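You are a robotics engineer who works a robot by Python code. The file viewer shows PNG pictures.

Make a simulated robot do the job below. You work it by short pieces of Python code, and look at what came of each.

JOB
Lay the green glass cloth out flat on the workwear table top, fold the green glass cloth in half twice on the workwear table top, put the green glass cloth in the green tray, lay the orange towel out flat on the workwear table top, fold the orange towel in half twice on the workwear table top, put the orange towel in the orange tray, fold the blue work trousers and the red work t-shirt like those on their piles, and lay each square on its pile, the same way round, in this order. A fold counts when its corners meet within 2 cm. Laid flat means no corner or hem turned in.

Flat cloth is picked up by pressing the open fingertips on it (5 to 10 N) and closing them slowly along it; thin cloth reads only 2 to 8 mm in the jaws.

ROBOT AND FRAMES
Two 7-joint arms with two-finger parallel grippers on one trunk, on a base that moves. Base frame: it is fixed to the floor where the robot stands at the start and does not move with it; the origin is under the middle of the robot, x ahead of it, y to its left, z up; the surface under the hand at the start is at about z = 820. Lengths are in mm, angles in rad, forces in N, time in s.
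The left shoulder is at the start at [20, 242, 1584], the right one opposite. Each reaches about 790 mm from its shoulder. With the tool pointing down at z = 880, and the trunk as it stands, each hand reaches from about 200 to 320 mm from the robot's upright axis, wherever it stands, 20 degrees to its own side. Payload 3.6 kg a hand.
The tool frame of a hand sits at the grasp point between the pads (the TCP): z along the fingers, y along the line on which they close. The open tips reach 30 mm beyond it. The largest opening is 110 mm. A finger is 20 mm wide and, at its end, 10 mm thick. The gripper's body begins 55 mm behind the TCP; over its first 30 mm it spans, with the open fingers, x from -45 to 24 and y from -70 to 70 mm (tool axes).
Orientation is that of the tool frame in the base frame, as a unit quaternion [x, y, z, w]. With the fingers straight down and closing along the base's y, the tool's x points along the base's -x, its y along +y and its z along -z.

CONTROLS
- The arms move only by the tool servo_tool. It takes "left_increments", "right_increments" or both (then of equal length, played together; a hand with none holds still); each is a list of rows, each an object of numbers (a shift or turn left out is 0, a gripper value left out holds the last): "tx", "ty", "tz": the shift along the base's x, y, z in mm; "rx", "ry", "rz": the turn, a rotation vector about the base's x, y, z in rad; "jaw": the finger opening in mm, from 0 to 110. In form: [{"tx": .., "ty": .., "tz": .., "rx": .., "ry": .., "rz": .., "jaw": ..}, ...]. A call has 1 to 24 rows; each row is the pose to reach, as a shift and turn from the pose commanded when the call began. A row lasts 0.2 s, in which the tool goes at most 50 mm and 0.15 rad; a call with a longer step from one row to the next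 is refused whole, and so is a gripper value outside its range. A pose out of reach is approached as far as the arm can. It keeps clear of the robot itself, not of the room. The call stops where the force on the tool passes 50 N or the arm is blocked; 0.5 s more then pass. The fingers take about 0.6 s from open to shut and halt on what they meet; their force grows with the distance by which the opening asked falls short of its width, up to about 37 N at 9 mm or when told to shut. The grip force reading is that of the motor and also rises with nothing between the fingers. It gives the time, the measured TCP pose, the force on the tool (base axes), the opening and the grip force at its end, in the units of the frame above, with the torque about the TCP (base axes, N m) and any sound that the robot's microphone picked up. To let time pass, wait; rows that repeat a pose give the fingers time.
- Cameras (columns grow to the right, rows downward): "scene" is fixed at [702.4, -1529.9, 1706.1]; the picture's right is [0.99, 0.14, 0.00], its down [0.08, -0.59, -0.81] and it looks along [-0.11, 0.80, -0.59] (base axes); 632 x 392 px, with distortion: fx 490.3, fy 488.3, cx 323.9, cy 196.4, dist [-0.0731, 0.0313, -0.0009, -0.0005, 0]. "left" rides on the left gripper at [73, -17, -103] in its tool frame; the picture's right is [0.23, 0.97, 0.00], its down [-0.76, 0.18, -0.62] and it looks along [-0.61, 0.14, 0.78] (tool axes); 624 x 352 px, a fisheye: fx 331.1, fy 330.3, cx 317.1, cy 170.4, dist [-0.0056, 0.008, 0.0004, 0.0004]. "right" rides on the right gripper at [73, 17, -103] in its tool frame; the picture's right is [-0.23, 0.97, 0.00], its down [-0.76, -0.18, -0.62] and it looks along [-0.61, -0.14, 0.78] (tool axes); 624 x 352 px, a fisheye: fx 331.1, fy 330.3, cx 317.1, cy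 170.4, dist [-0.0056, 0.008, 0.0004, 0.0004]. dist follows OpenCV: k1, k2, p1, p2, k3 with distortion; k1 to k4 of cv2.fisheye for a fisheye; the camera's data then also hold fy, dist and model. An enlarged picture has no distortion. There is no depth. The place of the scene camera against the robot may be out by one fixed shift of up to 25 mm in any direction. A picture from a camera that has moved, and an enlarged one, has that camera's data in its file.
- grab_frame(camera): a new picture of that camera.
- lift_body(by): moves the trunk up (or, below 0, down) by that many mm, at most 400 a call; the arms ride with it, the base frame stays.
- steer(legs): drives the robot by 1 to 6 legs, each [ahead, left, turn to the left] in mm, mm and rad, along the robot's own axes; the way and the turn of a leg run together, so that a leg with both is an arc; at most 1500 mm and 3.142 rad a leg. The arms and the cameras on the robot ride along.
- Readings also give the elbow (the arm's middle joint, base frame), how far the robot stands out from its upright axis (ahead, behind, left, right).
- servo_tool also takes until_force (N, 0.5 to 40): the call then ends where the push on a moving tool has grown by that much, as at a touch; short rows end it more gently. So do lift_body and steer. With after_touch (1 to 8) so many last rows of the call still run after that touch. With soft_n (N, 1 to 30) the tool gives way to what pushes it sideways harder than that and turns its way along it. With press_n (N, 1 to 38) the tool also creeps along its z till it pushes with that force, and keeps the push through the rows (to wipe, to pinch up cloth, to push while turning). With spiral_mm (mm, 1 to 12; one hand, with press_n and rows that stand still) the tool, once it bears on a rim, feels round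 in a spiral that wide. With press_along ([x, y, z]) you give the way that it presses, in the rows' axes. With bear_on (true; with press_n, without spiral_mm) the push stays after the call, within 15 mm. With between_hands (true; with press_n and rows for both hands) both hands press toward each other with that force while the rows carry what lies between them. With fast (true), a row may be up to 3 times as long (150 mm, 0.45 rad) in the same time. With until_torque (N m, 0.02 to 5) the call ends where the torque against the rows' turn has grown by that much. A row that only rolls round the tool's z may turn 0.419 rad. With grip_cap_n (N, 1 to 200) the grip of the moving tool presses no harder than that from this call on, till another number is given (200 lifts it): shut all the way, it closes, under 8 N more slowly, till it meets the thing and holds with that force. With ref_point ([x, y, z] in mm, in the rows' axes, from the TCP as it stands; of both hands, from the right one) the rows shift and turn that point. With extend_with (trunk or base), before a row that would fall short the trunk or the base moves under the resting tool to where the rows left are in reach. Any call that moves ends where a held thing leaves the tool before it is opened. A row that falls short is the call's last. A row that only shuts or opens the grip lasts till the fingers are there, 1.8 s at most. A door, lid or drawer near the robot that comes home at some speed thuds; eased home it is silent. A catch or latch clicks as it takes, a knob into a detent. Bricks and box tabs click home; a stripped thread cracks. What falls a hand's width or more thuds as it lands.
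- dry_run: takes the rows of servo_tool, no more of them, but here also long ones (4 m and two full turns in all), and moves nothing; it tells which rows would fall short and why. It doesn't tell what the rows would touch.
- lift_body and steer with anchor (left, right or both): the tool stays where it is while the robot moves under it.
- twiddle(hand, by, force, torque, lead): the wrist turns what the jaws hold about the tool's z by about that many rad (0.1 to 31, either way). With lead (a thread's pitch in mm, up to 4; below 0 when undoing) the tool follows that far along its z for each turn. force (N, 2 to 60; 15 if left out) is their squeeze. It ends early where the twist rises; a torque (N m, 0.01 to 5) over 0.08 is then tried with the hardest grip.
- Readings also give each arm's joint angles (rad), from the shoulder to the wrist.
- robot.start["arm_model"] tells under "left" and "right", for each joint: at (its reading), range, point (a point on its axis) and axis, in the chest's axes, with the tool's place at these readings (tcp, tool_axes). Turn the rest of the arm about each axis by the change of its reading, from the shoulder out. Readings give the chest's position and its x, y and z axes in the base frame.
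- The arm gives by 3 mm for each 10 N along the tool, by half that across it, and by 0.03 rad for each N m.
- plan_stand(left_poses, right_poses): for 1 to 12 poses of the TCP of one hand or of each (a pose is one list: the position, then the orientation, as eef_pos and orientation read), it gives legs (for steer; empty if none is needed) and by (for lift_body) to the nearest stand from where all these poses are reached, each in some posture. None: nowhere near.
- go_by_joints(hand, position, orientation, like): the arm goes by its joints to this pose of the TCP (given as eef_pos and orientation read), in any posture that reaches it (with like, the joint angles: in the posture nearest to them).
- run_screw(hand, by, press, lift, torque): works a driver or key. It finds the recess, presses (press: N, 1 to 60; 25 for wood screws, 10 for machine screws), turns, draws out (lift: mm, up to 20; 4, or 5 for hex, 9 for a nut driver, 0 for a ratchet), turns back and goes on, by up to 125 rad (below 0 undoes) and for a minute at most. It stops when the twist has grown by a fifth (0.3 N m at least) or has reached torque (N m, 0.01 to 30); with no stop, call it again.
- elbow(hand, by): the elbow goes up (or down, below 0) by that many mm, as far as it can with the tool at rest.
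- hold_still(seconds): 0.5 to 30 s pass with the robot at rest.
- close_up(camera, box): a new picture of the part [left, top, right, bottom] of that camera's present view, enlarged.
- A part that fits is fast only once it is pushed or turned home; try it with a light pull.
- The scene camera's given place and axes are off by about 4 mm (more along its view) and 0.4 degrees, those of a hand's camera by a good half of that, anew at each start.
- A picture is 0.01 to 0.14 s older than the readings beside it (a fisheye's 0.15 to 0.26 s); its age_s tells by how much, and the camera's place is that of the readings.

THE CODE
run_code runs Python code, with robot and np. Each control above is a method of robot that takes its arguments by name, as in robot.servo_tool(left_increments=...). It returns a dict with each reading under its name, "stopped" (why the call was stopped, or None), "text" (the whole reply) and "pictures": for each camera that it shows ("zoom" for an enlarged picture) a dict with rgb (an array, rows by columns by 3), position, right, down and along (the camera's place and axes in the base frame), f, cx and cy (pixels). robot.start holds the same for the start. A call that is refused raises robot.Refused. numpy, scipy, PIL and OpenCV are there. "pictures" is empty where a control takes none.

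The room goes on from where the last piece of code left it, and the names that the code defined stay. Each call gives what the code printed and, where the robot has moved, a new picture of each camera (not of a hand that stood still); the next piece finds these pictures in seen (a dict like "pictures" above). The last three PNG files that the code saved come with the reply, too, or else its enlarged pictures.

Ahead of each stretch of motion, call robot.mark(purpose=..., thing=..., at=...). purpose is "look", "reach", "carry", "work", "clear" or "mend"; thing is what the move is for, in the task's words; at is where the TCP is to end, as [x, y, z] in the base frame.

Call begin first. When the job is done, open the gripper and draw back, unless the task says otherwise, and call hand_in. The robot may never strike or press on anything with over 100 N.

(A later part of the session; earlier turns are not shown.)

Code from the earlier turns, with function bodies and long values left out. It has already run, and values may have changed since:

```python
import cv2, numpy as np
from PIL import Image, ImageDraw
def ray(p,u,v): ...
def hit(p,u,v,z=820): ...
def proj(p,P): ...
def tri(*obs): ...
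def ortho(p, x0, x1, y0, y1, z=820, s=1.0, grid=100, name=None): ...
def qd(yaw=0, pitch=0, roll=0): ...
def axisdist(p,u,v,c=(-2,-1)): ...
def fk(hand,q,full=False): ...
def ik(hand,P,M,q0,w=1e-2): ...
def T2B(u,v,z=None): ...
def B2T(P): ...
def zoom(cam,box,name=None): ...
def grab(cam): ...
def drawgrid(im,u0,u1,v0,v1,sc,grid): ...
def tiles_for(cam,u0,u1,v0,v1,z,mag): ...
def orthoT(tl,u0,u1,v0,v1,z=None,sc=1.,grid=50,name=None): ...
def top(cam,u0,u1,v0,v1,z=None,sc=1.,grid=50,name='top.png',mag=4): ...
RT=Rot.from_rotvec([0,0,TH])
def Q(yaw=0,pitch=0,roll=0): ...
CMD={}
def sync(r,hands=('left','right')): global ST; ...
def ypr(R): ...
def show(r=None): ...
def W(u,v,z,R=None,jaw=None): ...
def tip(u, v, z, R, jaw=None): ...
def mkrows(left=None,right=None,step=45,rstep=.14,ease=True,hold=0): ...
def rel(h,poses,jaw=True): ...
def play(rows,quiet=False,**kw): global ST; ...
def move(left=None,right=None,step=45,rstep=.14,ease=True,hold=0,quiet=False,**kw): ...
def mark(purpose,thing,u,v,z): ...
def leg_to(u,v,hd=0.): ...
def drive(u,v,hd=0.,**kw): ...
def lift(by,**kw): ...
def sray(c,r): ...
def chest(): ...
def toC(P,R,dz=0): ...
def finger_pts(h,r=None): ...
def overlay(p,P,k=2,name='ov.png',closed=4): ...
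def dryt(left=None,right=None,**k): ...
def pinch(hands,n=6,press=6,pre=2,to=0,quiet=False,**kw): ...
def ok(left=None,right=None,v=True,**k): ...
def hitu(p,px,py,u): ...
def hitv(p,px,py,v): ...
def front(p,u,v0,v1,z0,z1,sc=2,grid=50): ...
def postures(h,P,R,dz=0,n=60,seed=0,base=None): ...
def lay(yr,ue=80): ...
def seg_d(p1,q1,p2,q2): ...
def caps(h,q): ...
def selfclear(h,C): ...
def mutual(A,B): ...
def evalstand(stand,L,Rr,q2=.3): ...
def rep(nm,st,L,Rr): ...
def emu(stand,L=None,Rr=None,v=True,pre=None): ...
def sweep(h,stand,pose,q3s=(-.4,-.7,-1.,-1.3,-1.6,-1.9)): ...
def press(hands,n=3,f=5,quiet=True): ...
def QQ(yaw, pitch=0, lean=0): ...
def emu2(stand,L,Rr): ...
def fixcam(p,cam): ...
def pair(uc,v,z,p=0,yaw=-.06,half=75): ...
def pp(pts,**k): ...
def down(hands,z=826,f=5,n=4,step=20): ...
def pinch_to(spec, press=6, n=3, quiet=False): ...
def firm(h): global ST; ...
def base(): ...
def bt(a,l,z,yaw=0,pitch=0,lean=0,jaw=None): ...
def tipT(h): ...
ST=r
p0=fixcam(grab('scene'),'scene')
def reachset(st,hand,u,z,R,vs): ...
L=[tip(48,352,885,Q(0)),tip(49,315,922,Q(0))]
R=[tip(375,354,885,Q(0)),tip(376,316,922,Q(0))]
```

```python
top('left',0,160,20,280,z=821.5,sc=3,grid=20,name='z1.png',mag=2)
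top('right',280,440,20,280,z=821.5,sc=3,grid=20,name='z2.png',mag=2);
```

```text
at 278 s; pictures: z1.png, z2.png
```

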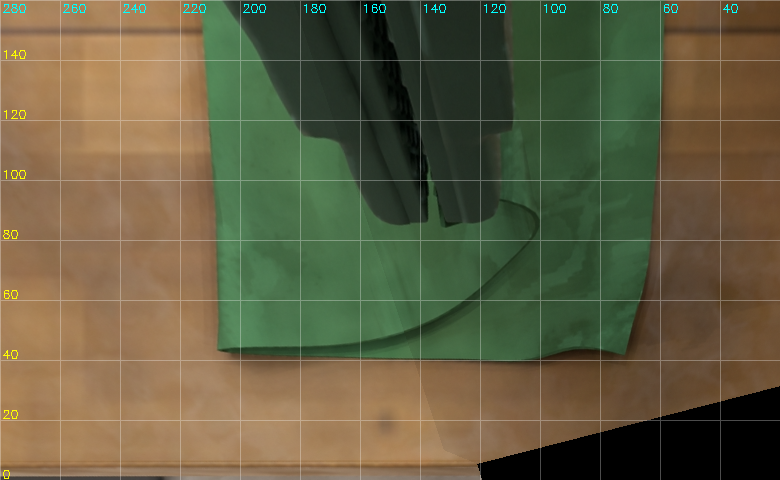

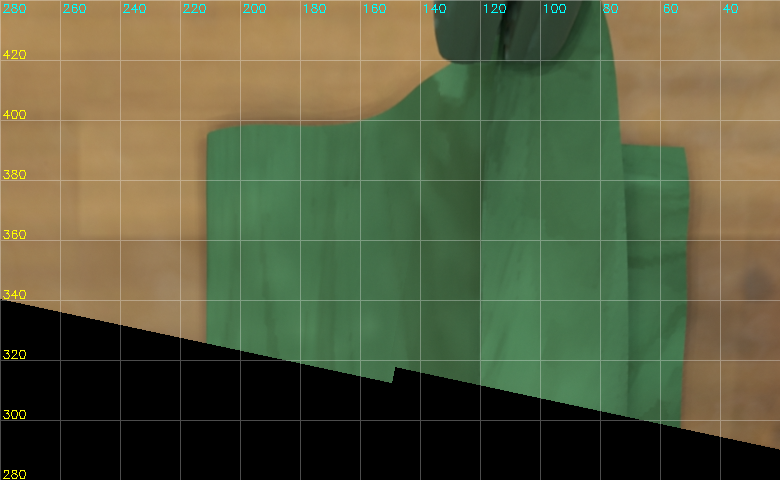

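```python
L=[tip(49,185,965,Q(0)),tip(49,245,965,Q(0)),tip(49,275,935,Q(0))]
R=[tip(378,180,965,Q(0)),tip(377,235,965,QQ(0,0,.1)),tip(377,262,935,QQ(0,0,.2))]
if ok(L,R):
    mark('mend','green glass cloth',49,275,965)
    move(L,R,step=35)
    top('scene',-20,480,-40,440,sc=2,name='z1.png')
```

```text
L T [ 51.2 274.8 968. ] ypr [-0. -0.  0.] F [ 1.6  1.1 -0.5] w 1.8 gf 36.5 elb [-234.  316. 1115.]
R T [377.1 254.7 964.6] ypr [-0.  -0.   0.2] F [-1.5  0.1  1. ] w 1.8 gf 37.1 elb [ 232.  -28. 1166.]
base [-126.1  -53.3] 0.799 chest z 1374.1 t 279.9 stopped None
  > left joints allow a turn about the tool's z of: [4.014, -2.269] | right joints allow a turn about the tool's z of: [1.745, -4.712]
at 280 s; pictures: scene, right, left, z1.png
```

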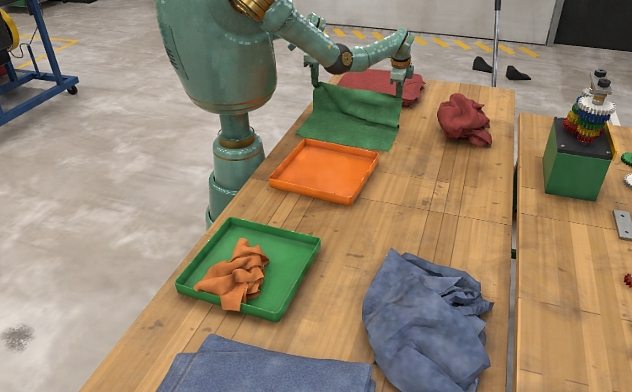

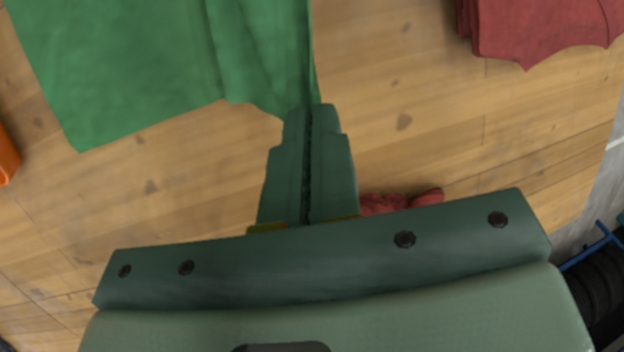

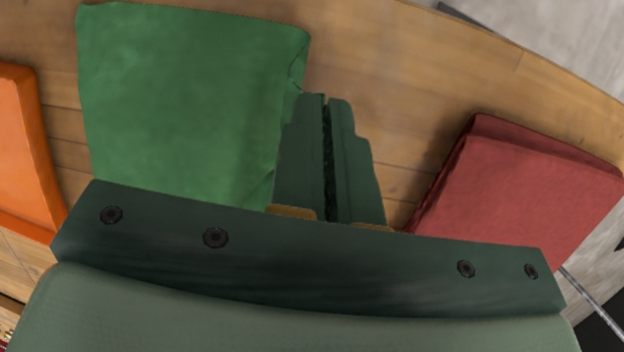

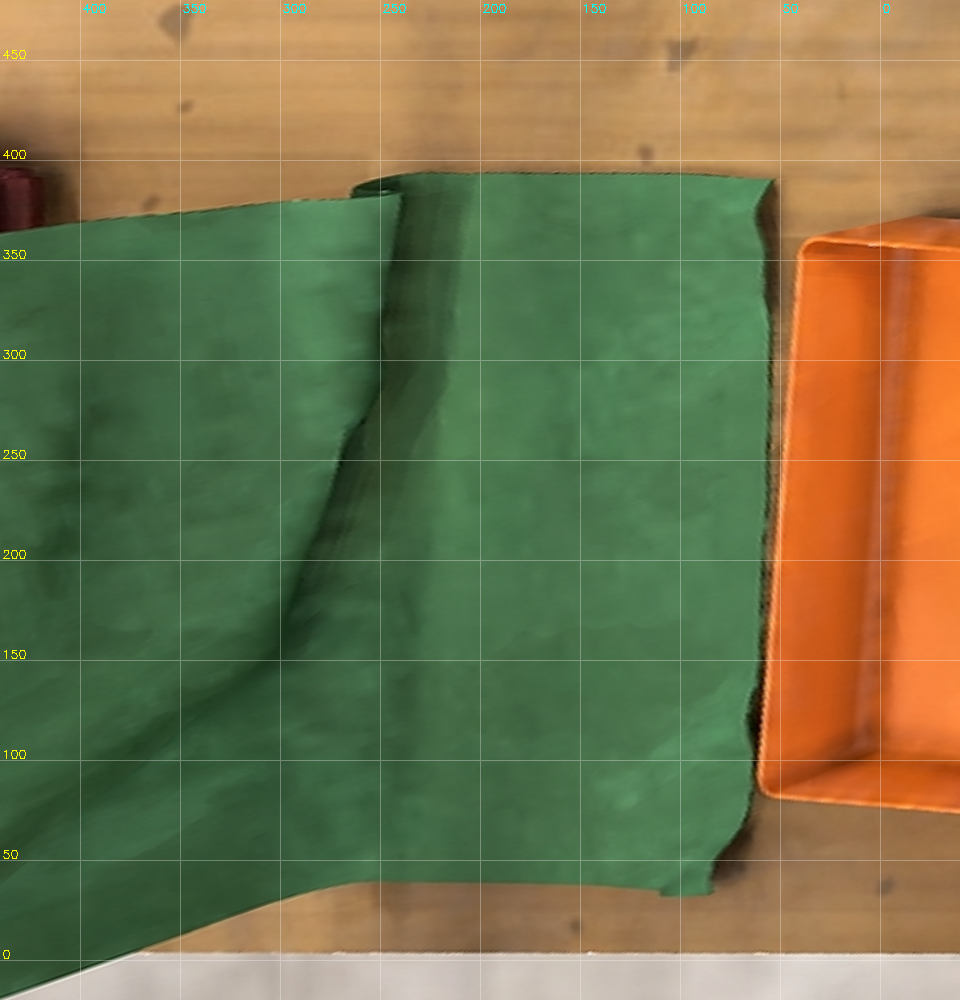

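```python
L=[tip(49,220,925,Q(0)),tip(50,170,888,Q(0)),tip(50,125,855,Q(0)),tip(51,88,836,Q(0))]
R=[tip(377,208,925,QQ(0,0,.1)),tip(378,158,888,Q(0)),tip(379,113,855,Q(0)),tip(379,76,836,Q(0))]
if ok(L,R):
    mark('work','green glass cloth',51,76,858)
    move(L,R,step=28)
    top('scene',-20,480,-40,440,sc=2,name='z1.png')
    top('left',0,160,20,280,z=823,sc=3,grid=20,name='z2.png',mag=2)
    top('right',280,440,20,280,z=823,sc=3,grid=20,name='z3.png',mag=2);
```

```text
L T [ 53.1  86.  868.7] ypr [-0. -0.  0.] F [ 0.6  0.4 -0.3] w 1.8 gf 37.0 elb [-214.  206. 1076.]
R T [378.1  75.5 868.1] ypr [0. 0. 0.] F [-1.5  0.2  0.5] w 1.8 gf 36.7 elb [ 212. -160. 1101.]
base [-126.1  -53.2] 0.799 chest z 1374.4 t 282.5 stopped None
  > left joints allow a turn about the tool's z of: [4.538, -1.047] | right joints allow a turn about the tool's z of: [1.92, -4.712]
at 283 s; pictures: scene, right, left, z1.png, z2.png, z3.png
```

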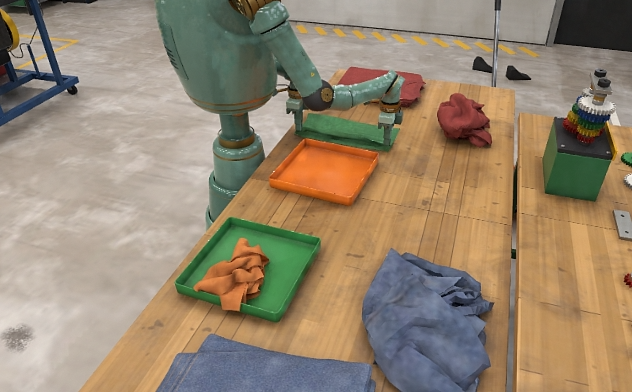

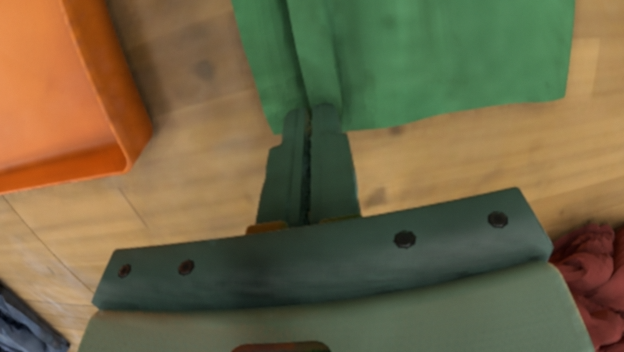

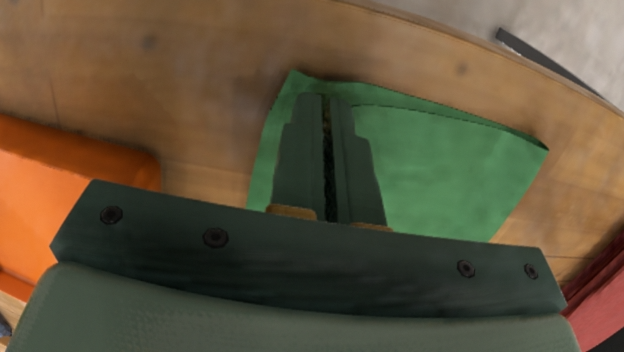

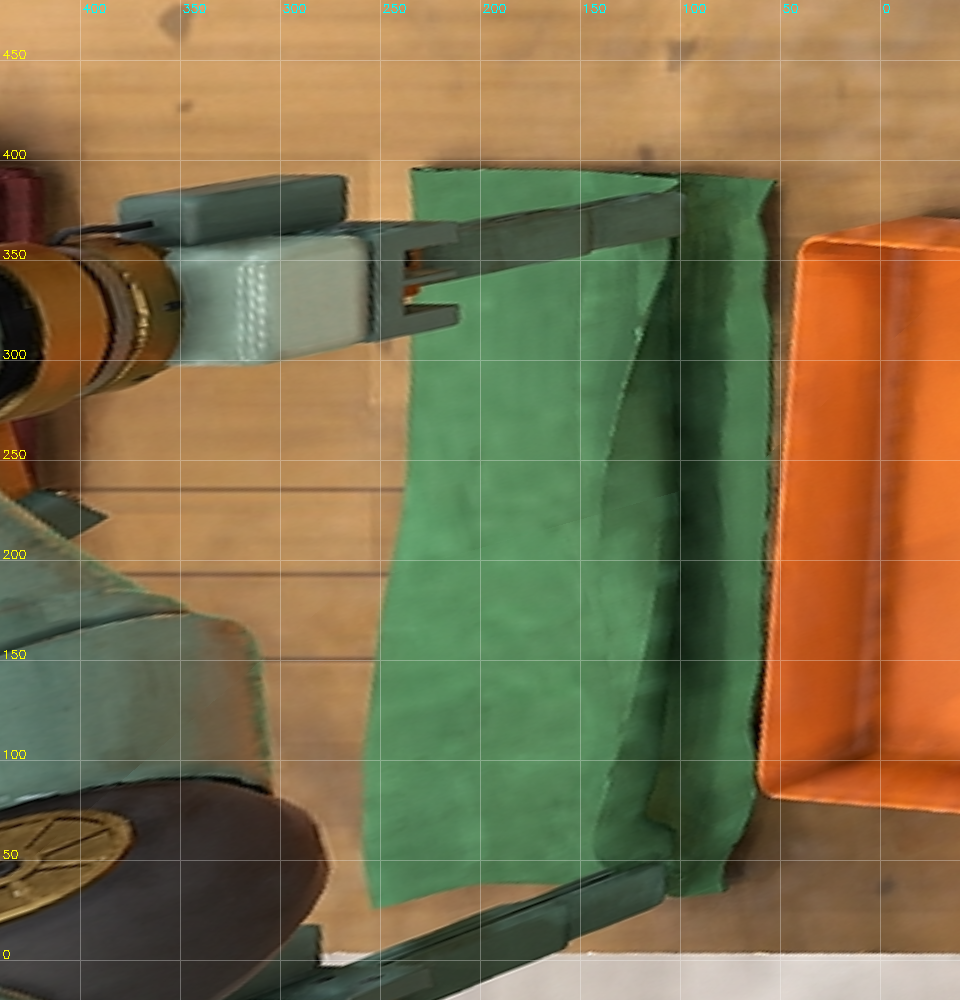

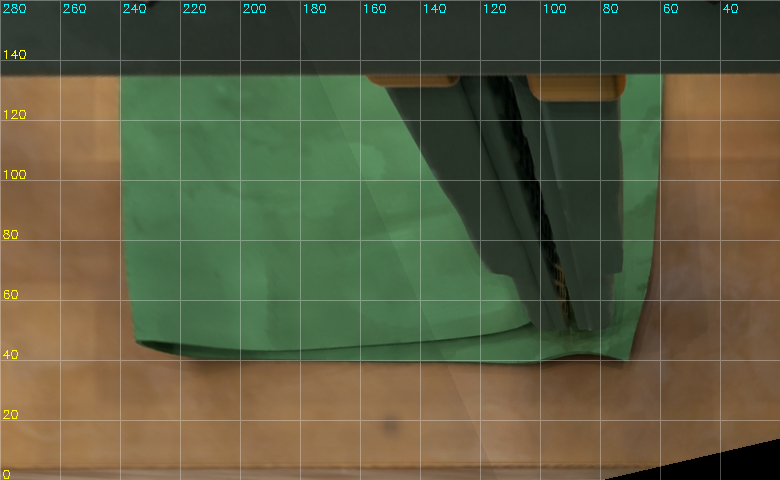

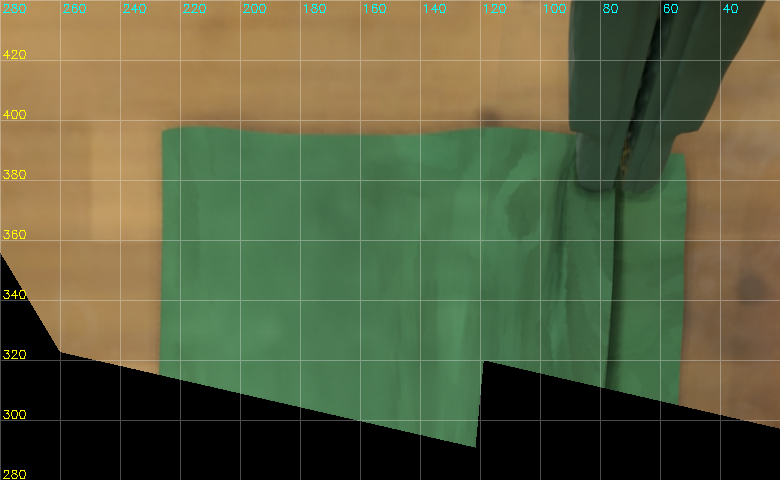

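```python
sync(ST)
L=[tip(49,77,828,Q(0))]; R=[tip(376,66,828,Q(0))]
move(L,R,step=10,quiet=True)
mark('clear','green glass cloth',48,57,890)
L=[tip(48,67,828,Q(0),24),tip(48,57,836,Q(0),24),tip(48,57,870,Q(0),24)]
R=[tip(376,56,828,Q(0),24),tip(376,46,836,Q(0),24),tip(376,46,870,Q(0),24)]
move(L,R,step=12)
top('scene',-20,480,-40,440,sc=2,name='z1.png')
top('left',0,160,20,280,z=823,sc=3,grid=20,name='z2.png',mag=2)
top('right',280,440,20,280,z=823,sc=3,grid=20,name='z3.png',mag=2);
```

```text
L T [ 47.2  57.5 897.6] ypr [-0.    0.   -0.01] F [-0.2  0.3  1.1] w 23.9 gf 0.1 elb [-217.  183. 1068.]
R T [375.7  44.8 899.3] ypr [-0.   -0.01  0.  ] F [ 0.5  0.3 -0.2] w 23.5 gf 0.0 elb [ 212. -192. 1094.]
base [-126.1  -53.3] 0.799 chest z 1372.7 t 285.5 stopped None
  > left joints allow a turn about the tool's z of: [4.538, -0.698] | right joints allow a turn about the tool's z of: [1.745, -4.887]
at 286 s; pictures: scene, right, left, z1.png, z2.png, z3.png
```

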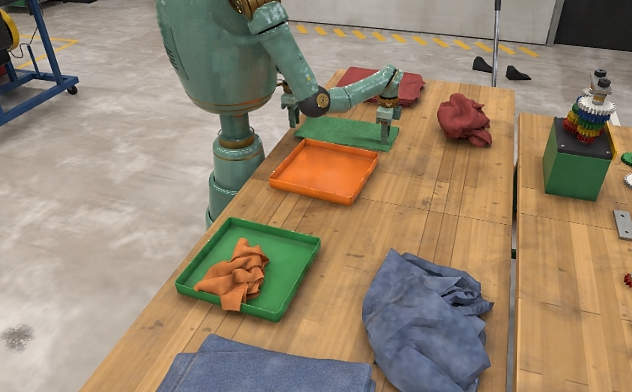

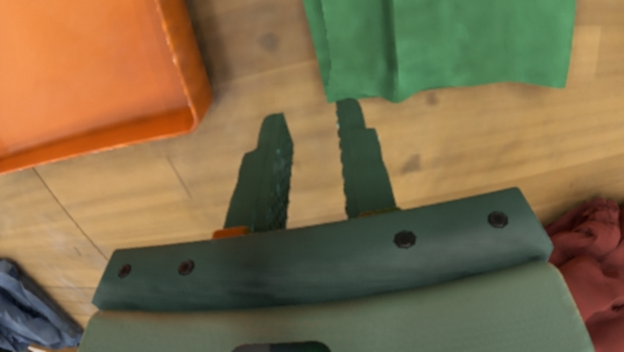

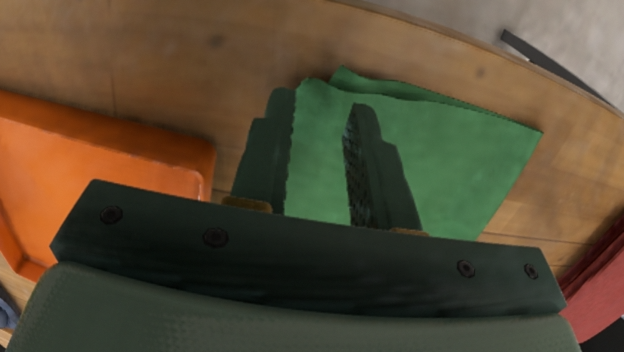

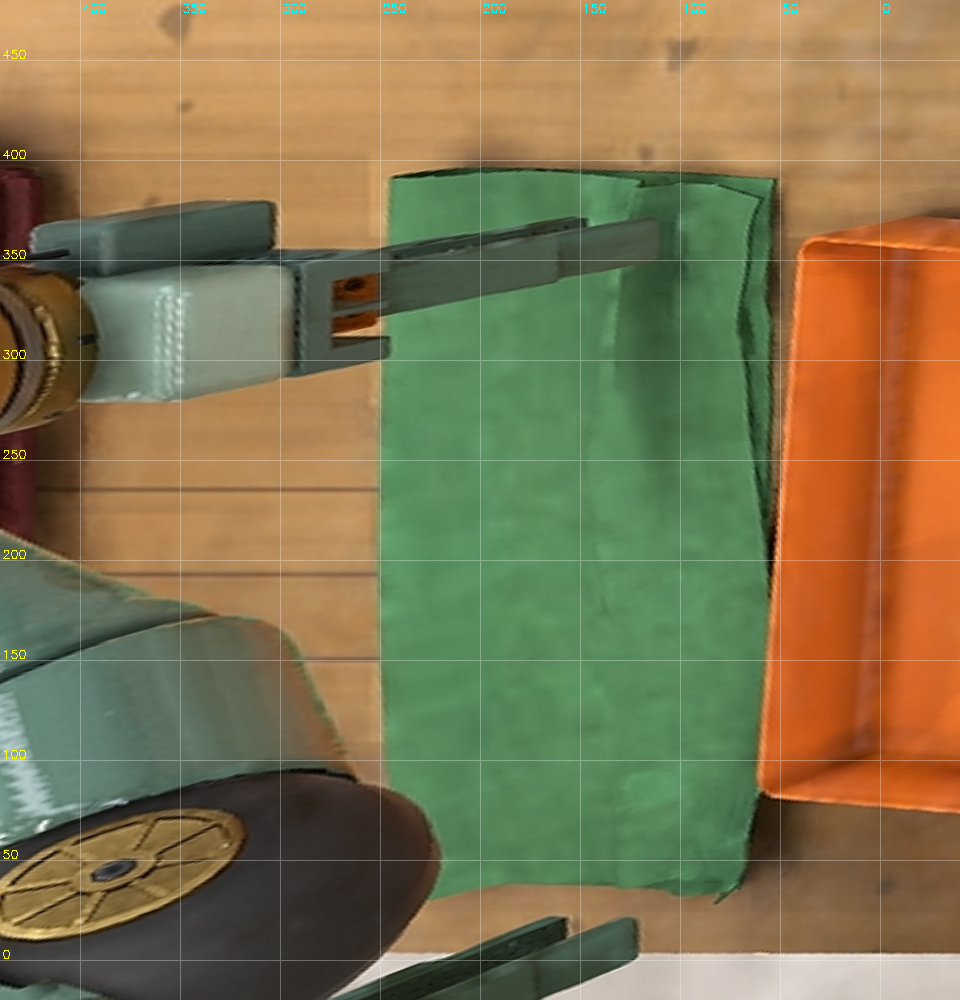

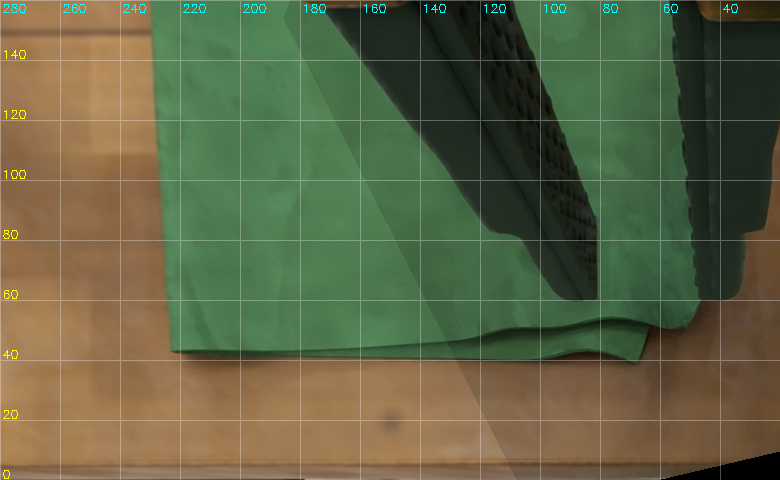

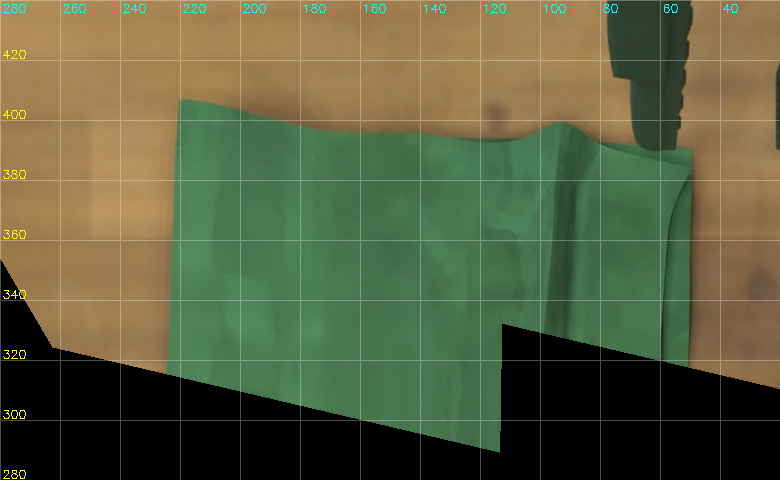

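```python
c=proj(p0,T2B(np.array([50.]),np.array([70.]),825))[0]
ps=zoom('scene',[c[0]-16,c[1]-12,c[0]+16,c[1]+10]); im=ps['rgb'].astype(float); Image.fromarray(np.clip((im-20)*1.6,0,255).astype(np.uint8)).save('z1.png')
pl=zoom('left',[270,35,390,155]); im=pl['rgb'].astype(float); Image.fromarray(np.clip((im-20)*1.8,0,255).astype(np.uint8)).save('z2.png')
c=proj(p0,T2B(np.array([380.]),np.array([130.]),825))[0]
zoom('scene',[c[0]-30,c[1]-22,c[0]+30,c[1]+20],'z3.png');
```

```text
at 286 s; pictures: z1.png, z2.png, z3.png
```

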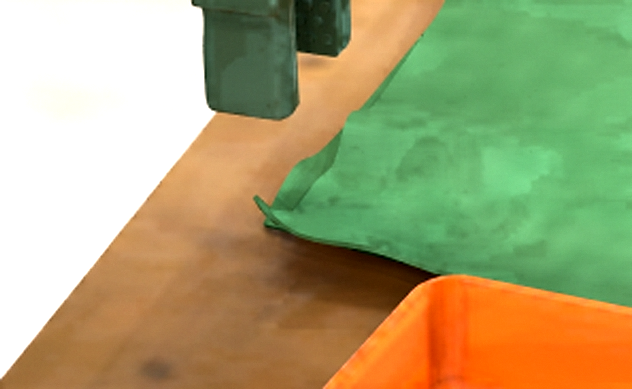

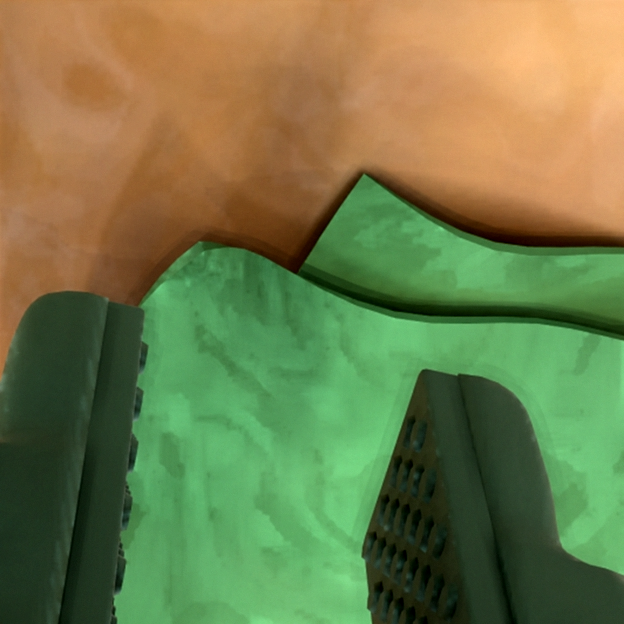

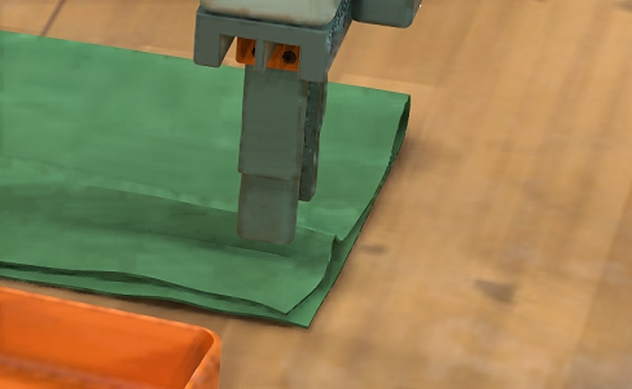

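```python
print('top',tri((ps,256,197),(pl,202,243)))
print('bot',tri((ps,266,224),(pl,365,175)))
print('bot alt',tri((ps,300,160),(pl,365,175)))
print(B2T(hit(pl,365,175,824)),B2T(hit(pl,202,243,835)))
```

```text
top (array([367.33, -14.16, 839.29]), [1.0713059192321348, 1.0713059192322019])
bot (array([365.52,   3.52, 822.18]), [1.0767167338059271, 1.0767167338059351])
bot alt (array([367.67,   5.23, 835.34]), [5.990194970913007, 5.990194970913129])
[ 38.59  67.82 824.  ] [ 45.89  51.23 835.  ]
at 286 s; pictures: none, as the robot has not moved
```

```python
pl2=zoom('left',[320,30,560,200]); im=pl2['rgb'].astype(float); Image.fromarray(np.clip((im-20)*1.8,0,255).astype(np.uint8)).resize((1248,int(1248*im.shape[0]/im.shape[1]))).save('z1.png')
for px,py in[(490,243),(600,247)]: print('bot',B2T(hit(pl,px,py,822)).round(1))
for px,py in[(420,318),(490,318),(600,330)]: print('top',B2T(hit(pl,px,py,824)).round(1),B2T(hit(pl,px,py,830)).round(1))
top('scene',10,110,30,250,z=822,sc=5,grid=20,name='z2.png',mag=6);
print(B2T(pl['position']))
```

```text
bot [ 43.6  84.3 822. ]
bot [ 41.1  96.8 822. ]
top [ 53.5  78.8 824. ] [ 50.9  77.5 830. ]
top [ 51.6  86.8 824. ] [ 49.1  85.2 830. ]
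top [ 50.   99.9 824. ] [ 47.6  97.9 830. ]
[-20.94  41.49 996.55]
at 286 s; pictures: z1.png, z2.png
```

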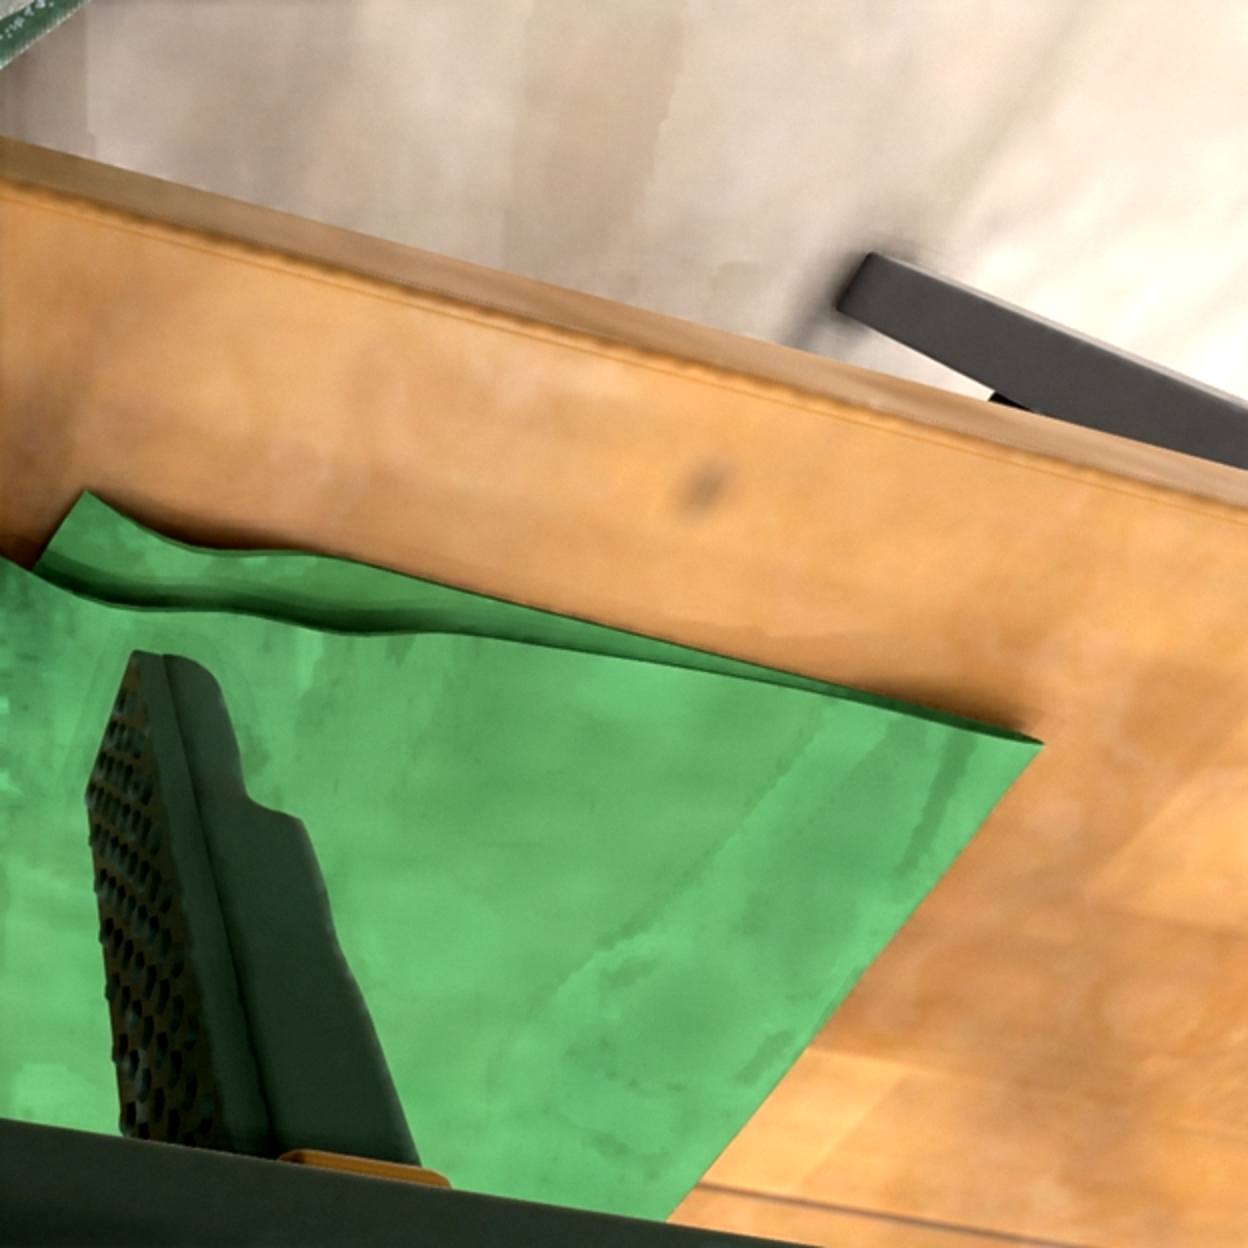

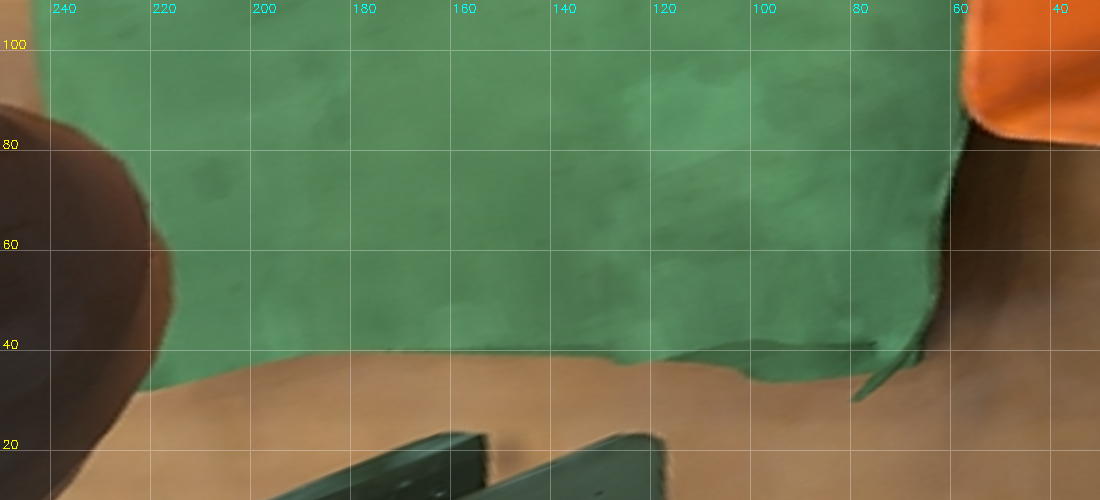

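```python
Rr=Q(-.15,0,.012)
mark('mend','green glass cloth',43,138,852)
L=[tip(42,110,858,Q(-.1),70),tip(42,138,840,Rr,84),tip(43,138.5,824,Rr,84)]
if ok(L,None):
    move(L,None,step=22,quiet=True)
    r=press(['left'],n=4,f=5,quiet=False)
    print(RT.inv().apply(r['left_wrist_torque']), r.get('left_mean force'))
    zoom('left',[130,10,500,260],'z1.png')
```

```text
L T [ 42.5 138.2 852.5] ypr [-0.15  0.01  0.01] F [-1.1 -0.9  4.8] w 84.2 gf 0.1 elb [-231.  238. 1076.]
R T [375.5  44.7 899.2] ypr [-0.   -0.01  0.  ] F [0.  0.9 0.2] w 23.5 gf 0.1 elb [ 212. -192. 1094.]
base [-126.1  -53.3] 0.799 chest z 1372.7 t 288.1 stopped None
  > left joints allow a turn about the tool's z of: [4.189, -1.745]
[ 0.05  0.03 -0.02] [-1.36, 0.07, 3.42]
at 288 s; pictures: scene, left, z1.png
```

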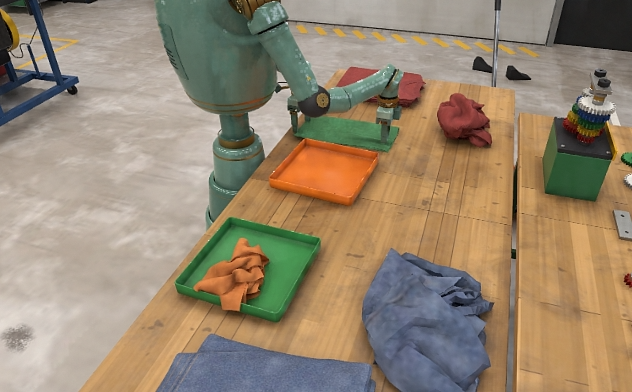

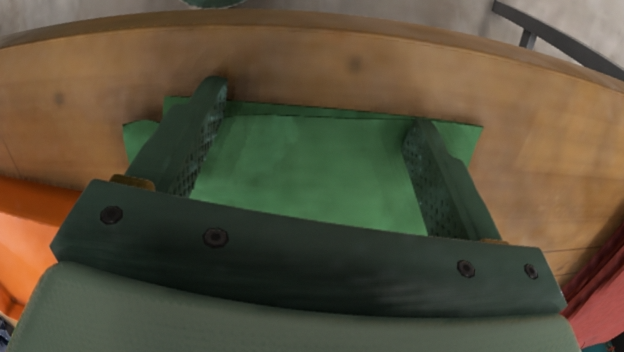

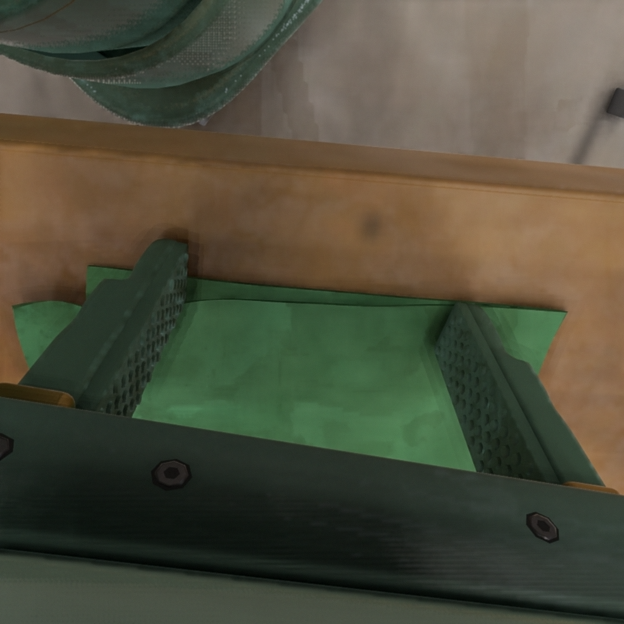

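```python
p,R_=CMD['left']; R2=Q(-.15,0,.016); d=RT.apply([.149,.989,0])
rows={'left':[(p,R2,84.)]+[(p+d*9*k/3,R2,84+18*k/3) for k in (1,2,3)]+[(p+d*9,R2,102.)]}
r=play(rows,press_n=5)
print(RT.inv().apply(r['left_wrist_torque']))
zoom('left',[100,10,520,260],'z1.png')
top('left',0,160,20,280,z=823,sc=3,grid=20,name='z2.png',mag=2);
```

```text
L T [ 44.2 146.1 852.9] ypr [-0.16 -0.    0.02] F [-0.1 -0.9  3.7] w 102.1 gf 0.1 elb [-225.  242. 1081.]
R T [375.6  44.7 899.2] ypr [-0.   -0.01  0.  ] F [-0.2  0.3 -0.2] w 23.5 gf 0.0 elb [ 212. -192. 1094.]
base [-126.1  -53.3] 0.799 chest z 1372.7 t 289.3 stopped None
  > left joints allow a turn about the tool's z of: [4.189, -1.745]
[-0.08 -0.   -0.04]
at 289 s; pictures: scene, left, z1.png, z2.png
```

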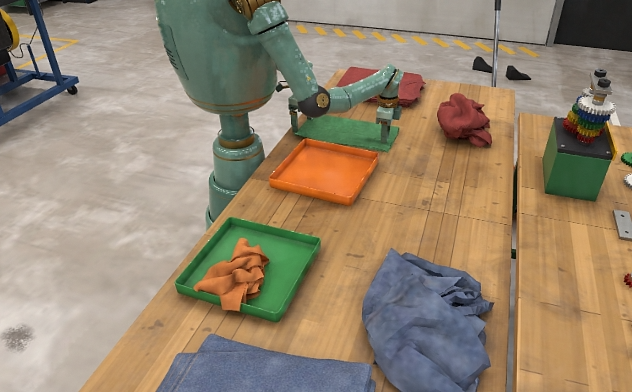

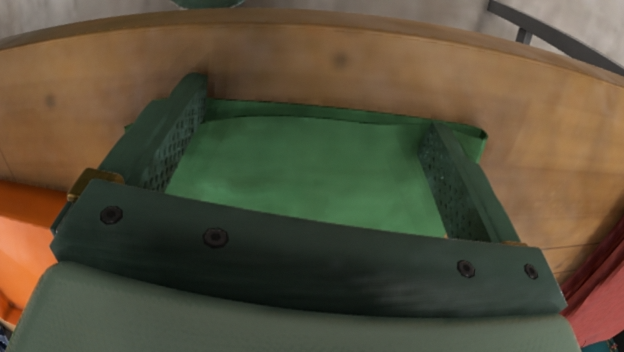

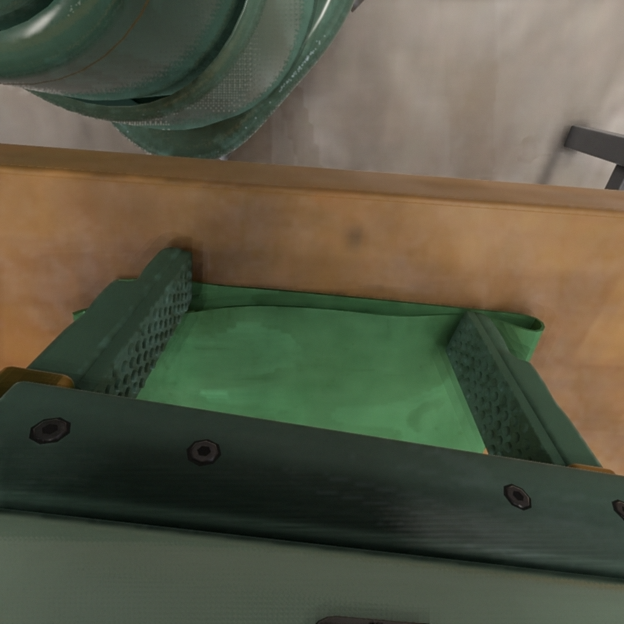

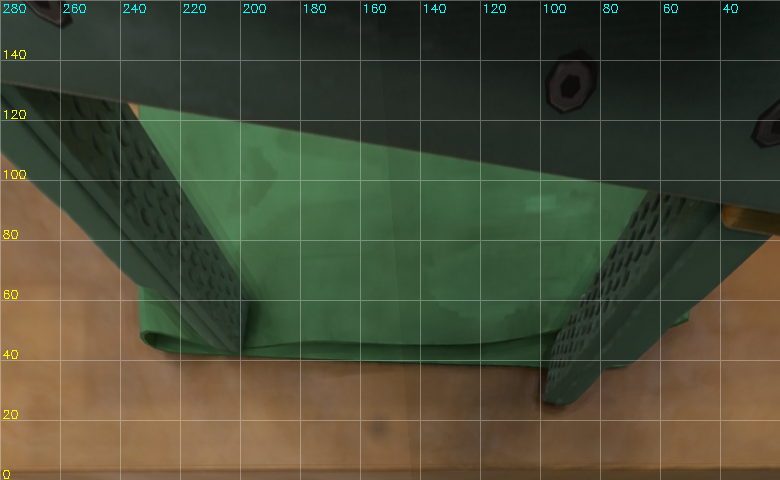

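```python
move([tip(44,146,836,Q(-.15),102),tip(60,146,862,Q(0),102)],None,step=20)
top('left',0,160,20,280,z=823,sc=3,grid=20,name='z1.png',mag=2)
c=proj(p0,T2B(np.array([50.]),np.array([70.]),825))[0]
ps=zoom('scene',[c[0]-16,c[1]-12,c[0]+16,c[1]+10]); im=ps['rgb'].astype(float); Image.fromarray(np.clip((im-20)*1.6,0,255).astype(np.uint8)).save('z2.png')
pl=zoom('left',[100,10,260,170]); im=pl['rgb'].astype(float); Image.fromarray(np.clip((im-20)*1.8,0,255).astype(np.uint8)).save('z3.png')
```

```text
L T [ 59.3 147.6 889.1] ypr [ 0. -0. -0.] F [-0.2  0.3 -0.3] w 102.1 gf 0.1 elb [-218.  234. 1080.]
R T [375.8  44.9 899.1] ypr [-0.   -0.01  0.  ] F [-0.1  0.3  0.3] w 23.5 gf 0.1 elb [ 212. -192. 1094.]
base [-126.1  -53.2] 0.799 chest z 1372.7 t 290.4 stopped None
  > left joints allow a turn about the tool's z of: [4.363, -1.396]
at 290 s; pictures: scene, left, z1.png, z2.png, z3.png
```

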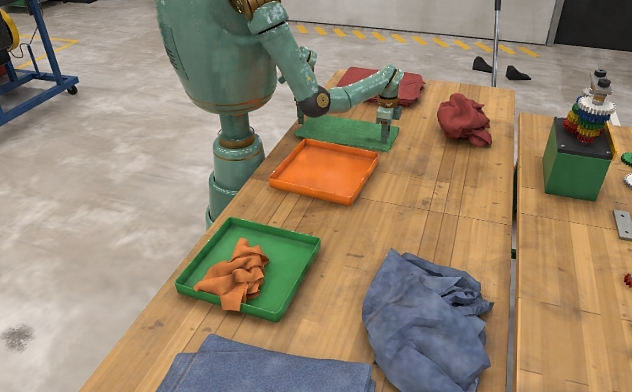

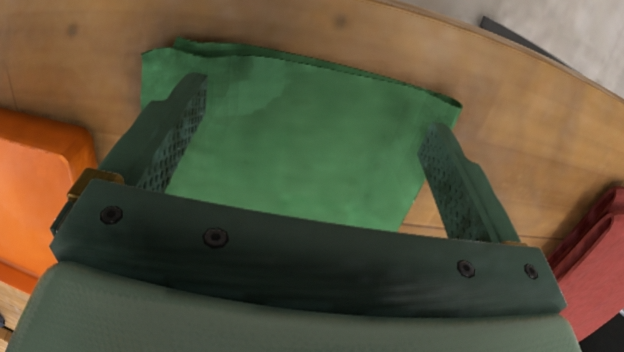

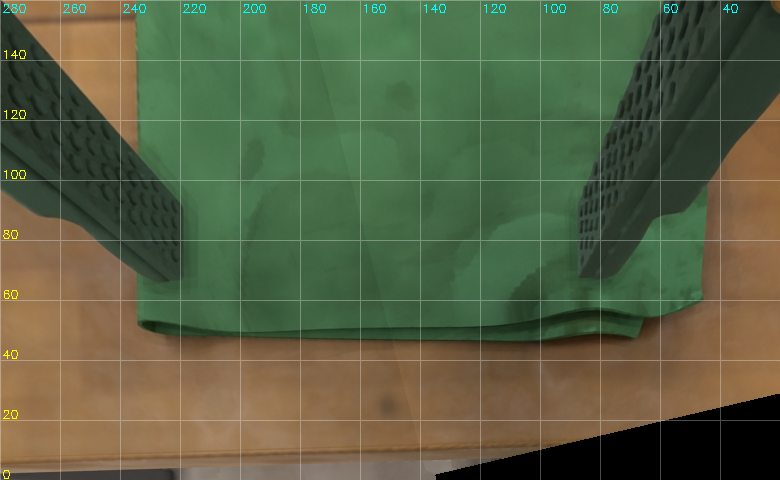

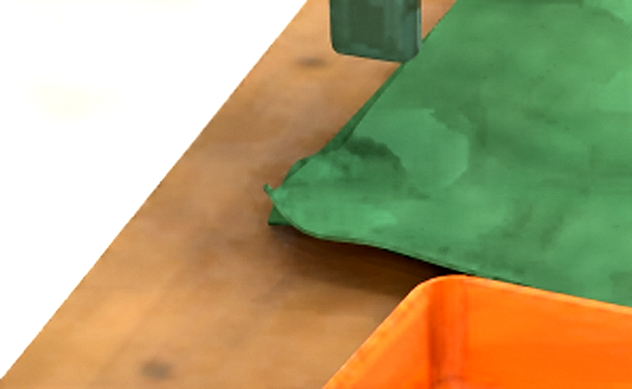

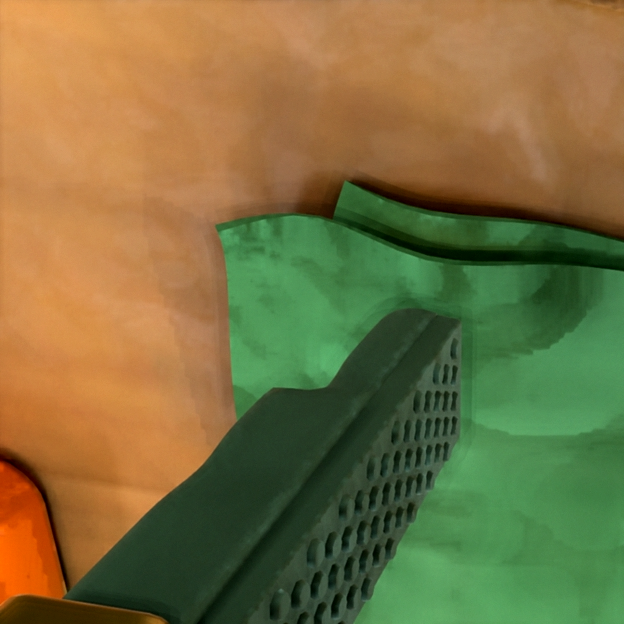

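```python
def triT(*o):
    X,res=tri(*o); return B2T(X).round(1),np.round(res,1)
print('top',triT((ps,266,186),(pl,217,226)))
print('bot',triT((ps,269,224),(pl,346,181)))
top('left',0,160,20,280,z=823,sc=3,grid=20,name='z1.png',mag=2)
top('scene',-20,480,-40,440,sc=2,name='z2.png')
top('right',280,440,20,280,z=823,sc=3,grid=20,name='z3.png',mag=2);
```

```text
top (array([ 48.1,  53.8, 841.7]), array([4.4, 4.4]))
bot (array([ 43. ,  66.6, 823.8]), array([4.3, 4.3]))
at 290 s; pictures: z1.png, z2.png, z3.png
```

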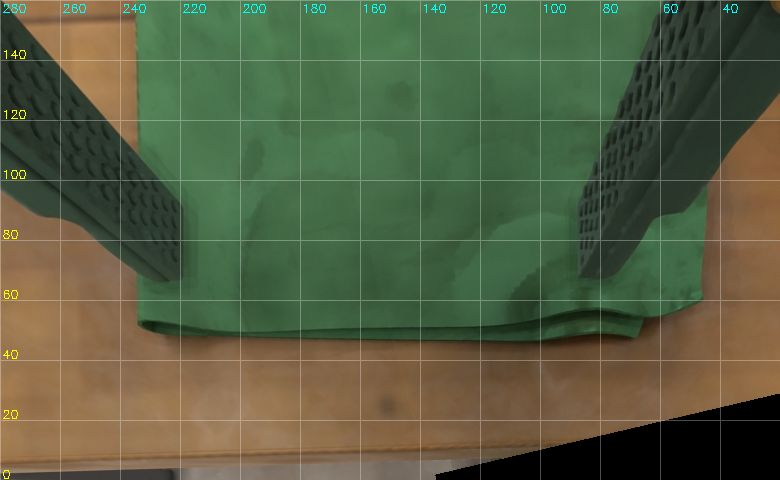

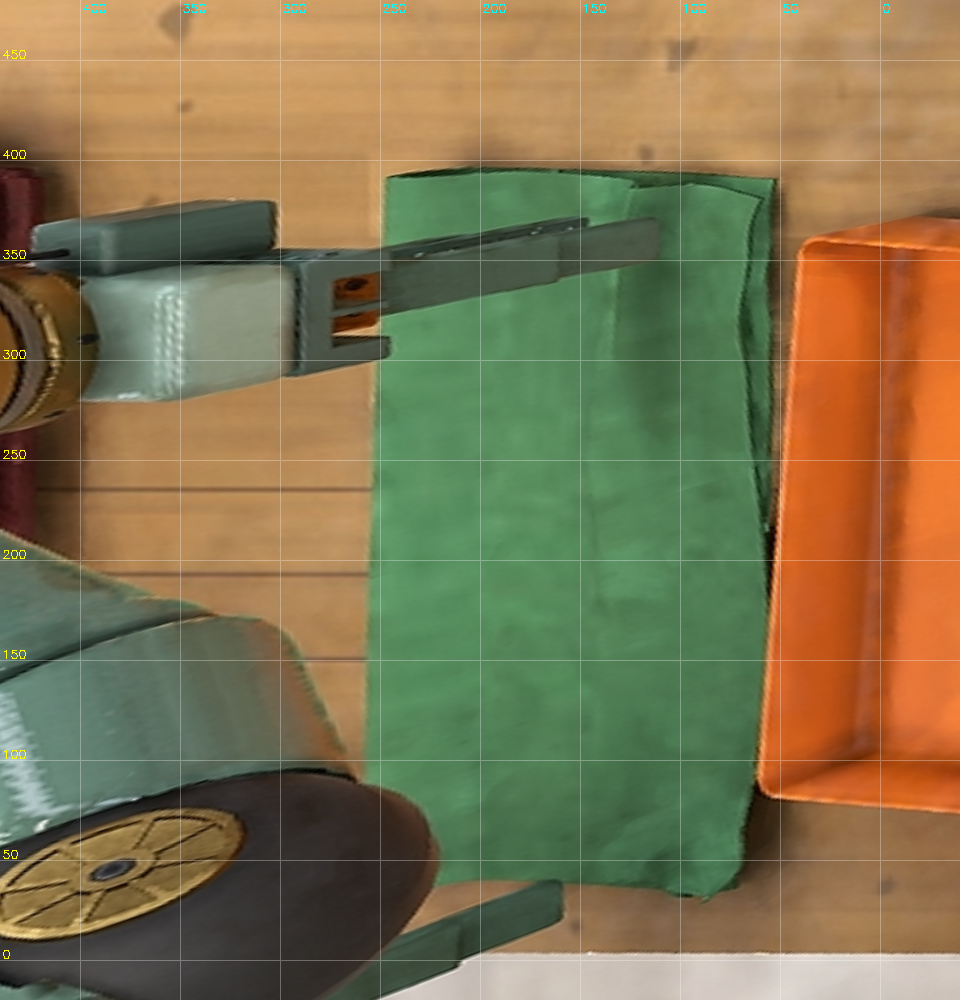

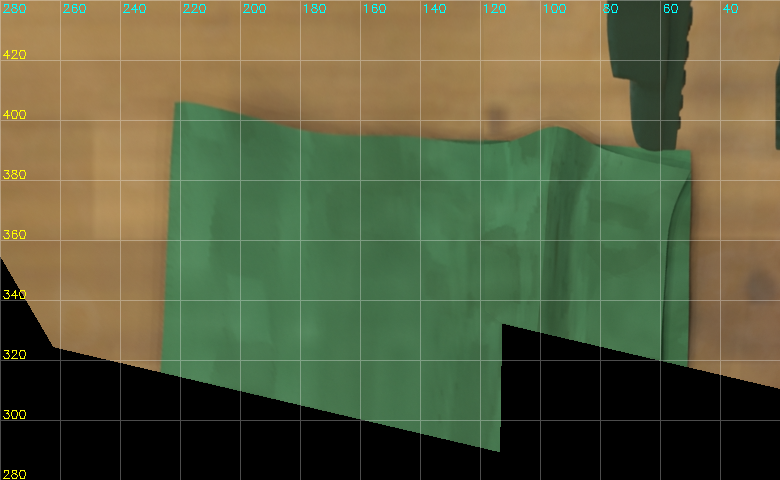

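```python
def wait(s=.5):
    r=robot.hold_still(seconds=s); 
    global ST; ST=r; return r
def enh(p,name,k=1.7):
    Image.fromarray(np.clip((p['rgb'].astype(float)-20)*k,0,255).astype(np.uint8)).save(name)
def zs(u,v,z=825,w=32,name=None,k=1.5):
    c=proj(p0,T2B(np.array([float(u)]),np.array([float(v)]),z))[0]; h=w*392/632
    p=zoom('scene',[max(c[0]-w/2,0),max(c[1]-h/2,0),min(c[0]+w/2,632),min(c[1]+h/2,392)])
    if name: enh(p,name,k)
    return p
wait()
top('left',0,160,20,280,z=823,sc=3,grid=20,name='z1.png',mag=2)
ps=zs(50,70,825,32,'z2.png')
pl=zoom('left',[100,0,260,160]); enh(pl,'z3.png')
```

```text
at 291 s; pictures: scene, z1.png, z2.png, z3.png
```

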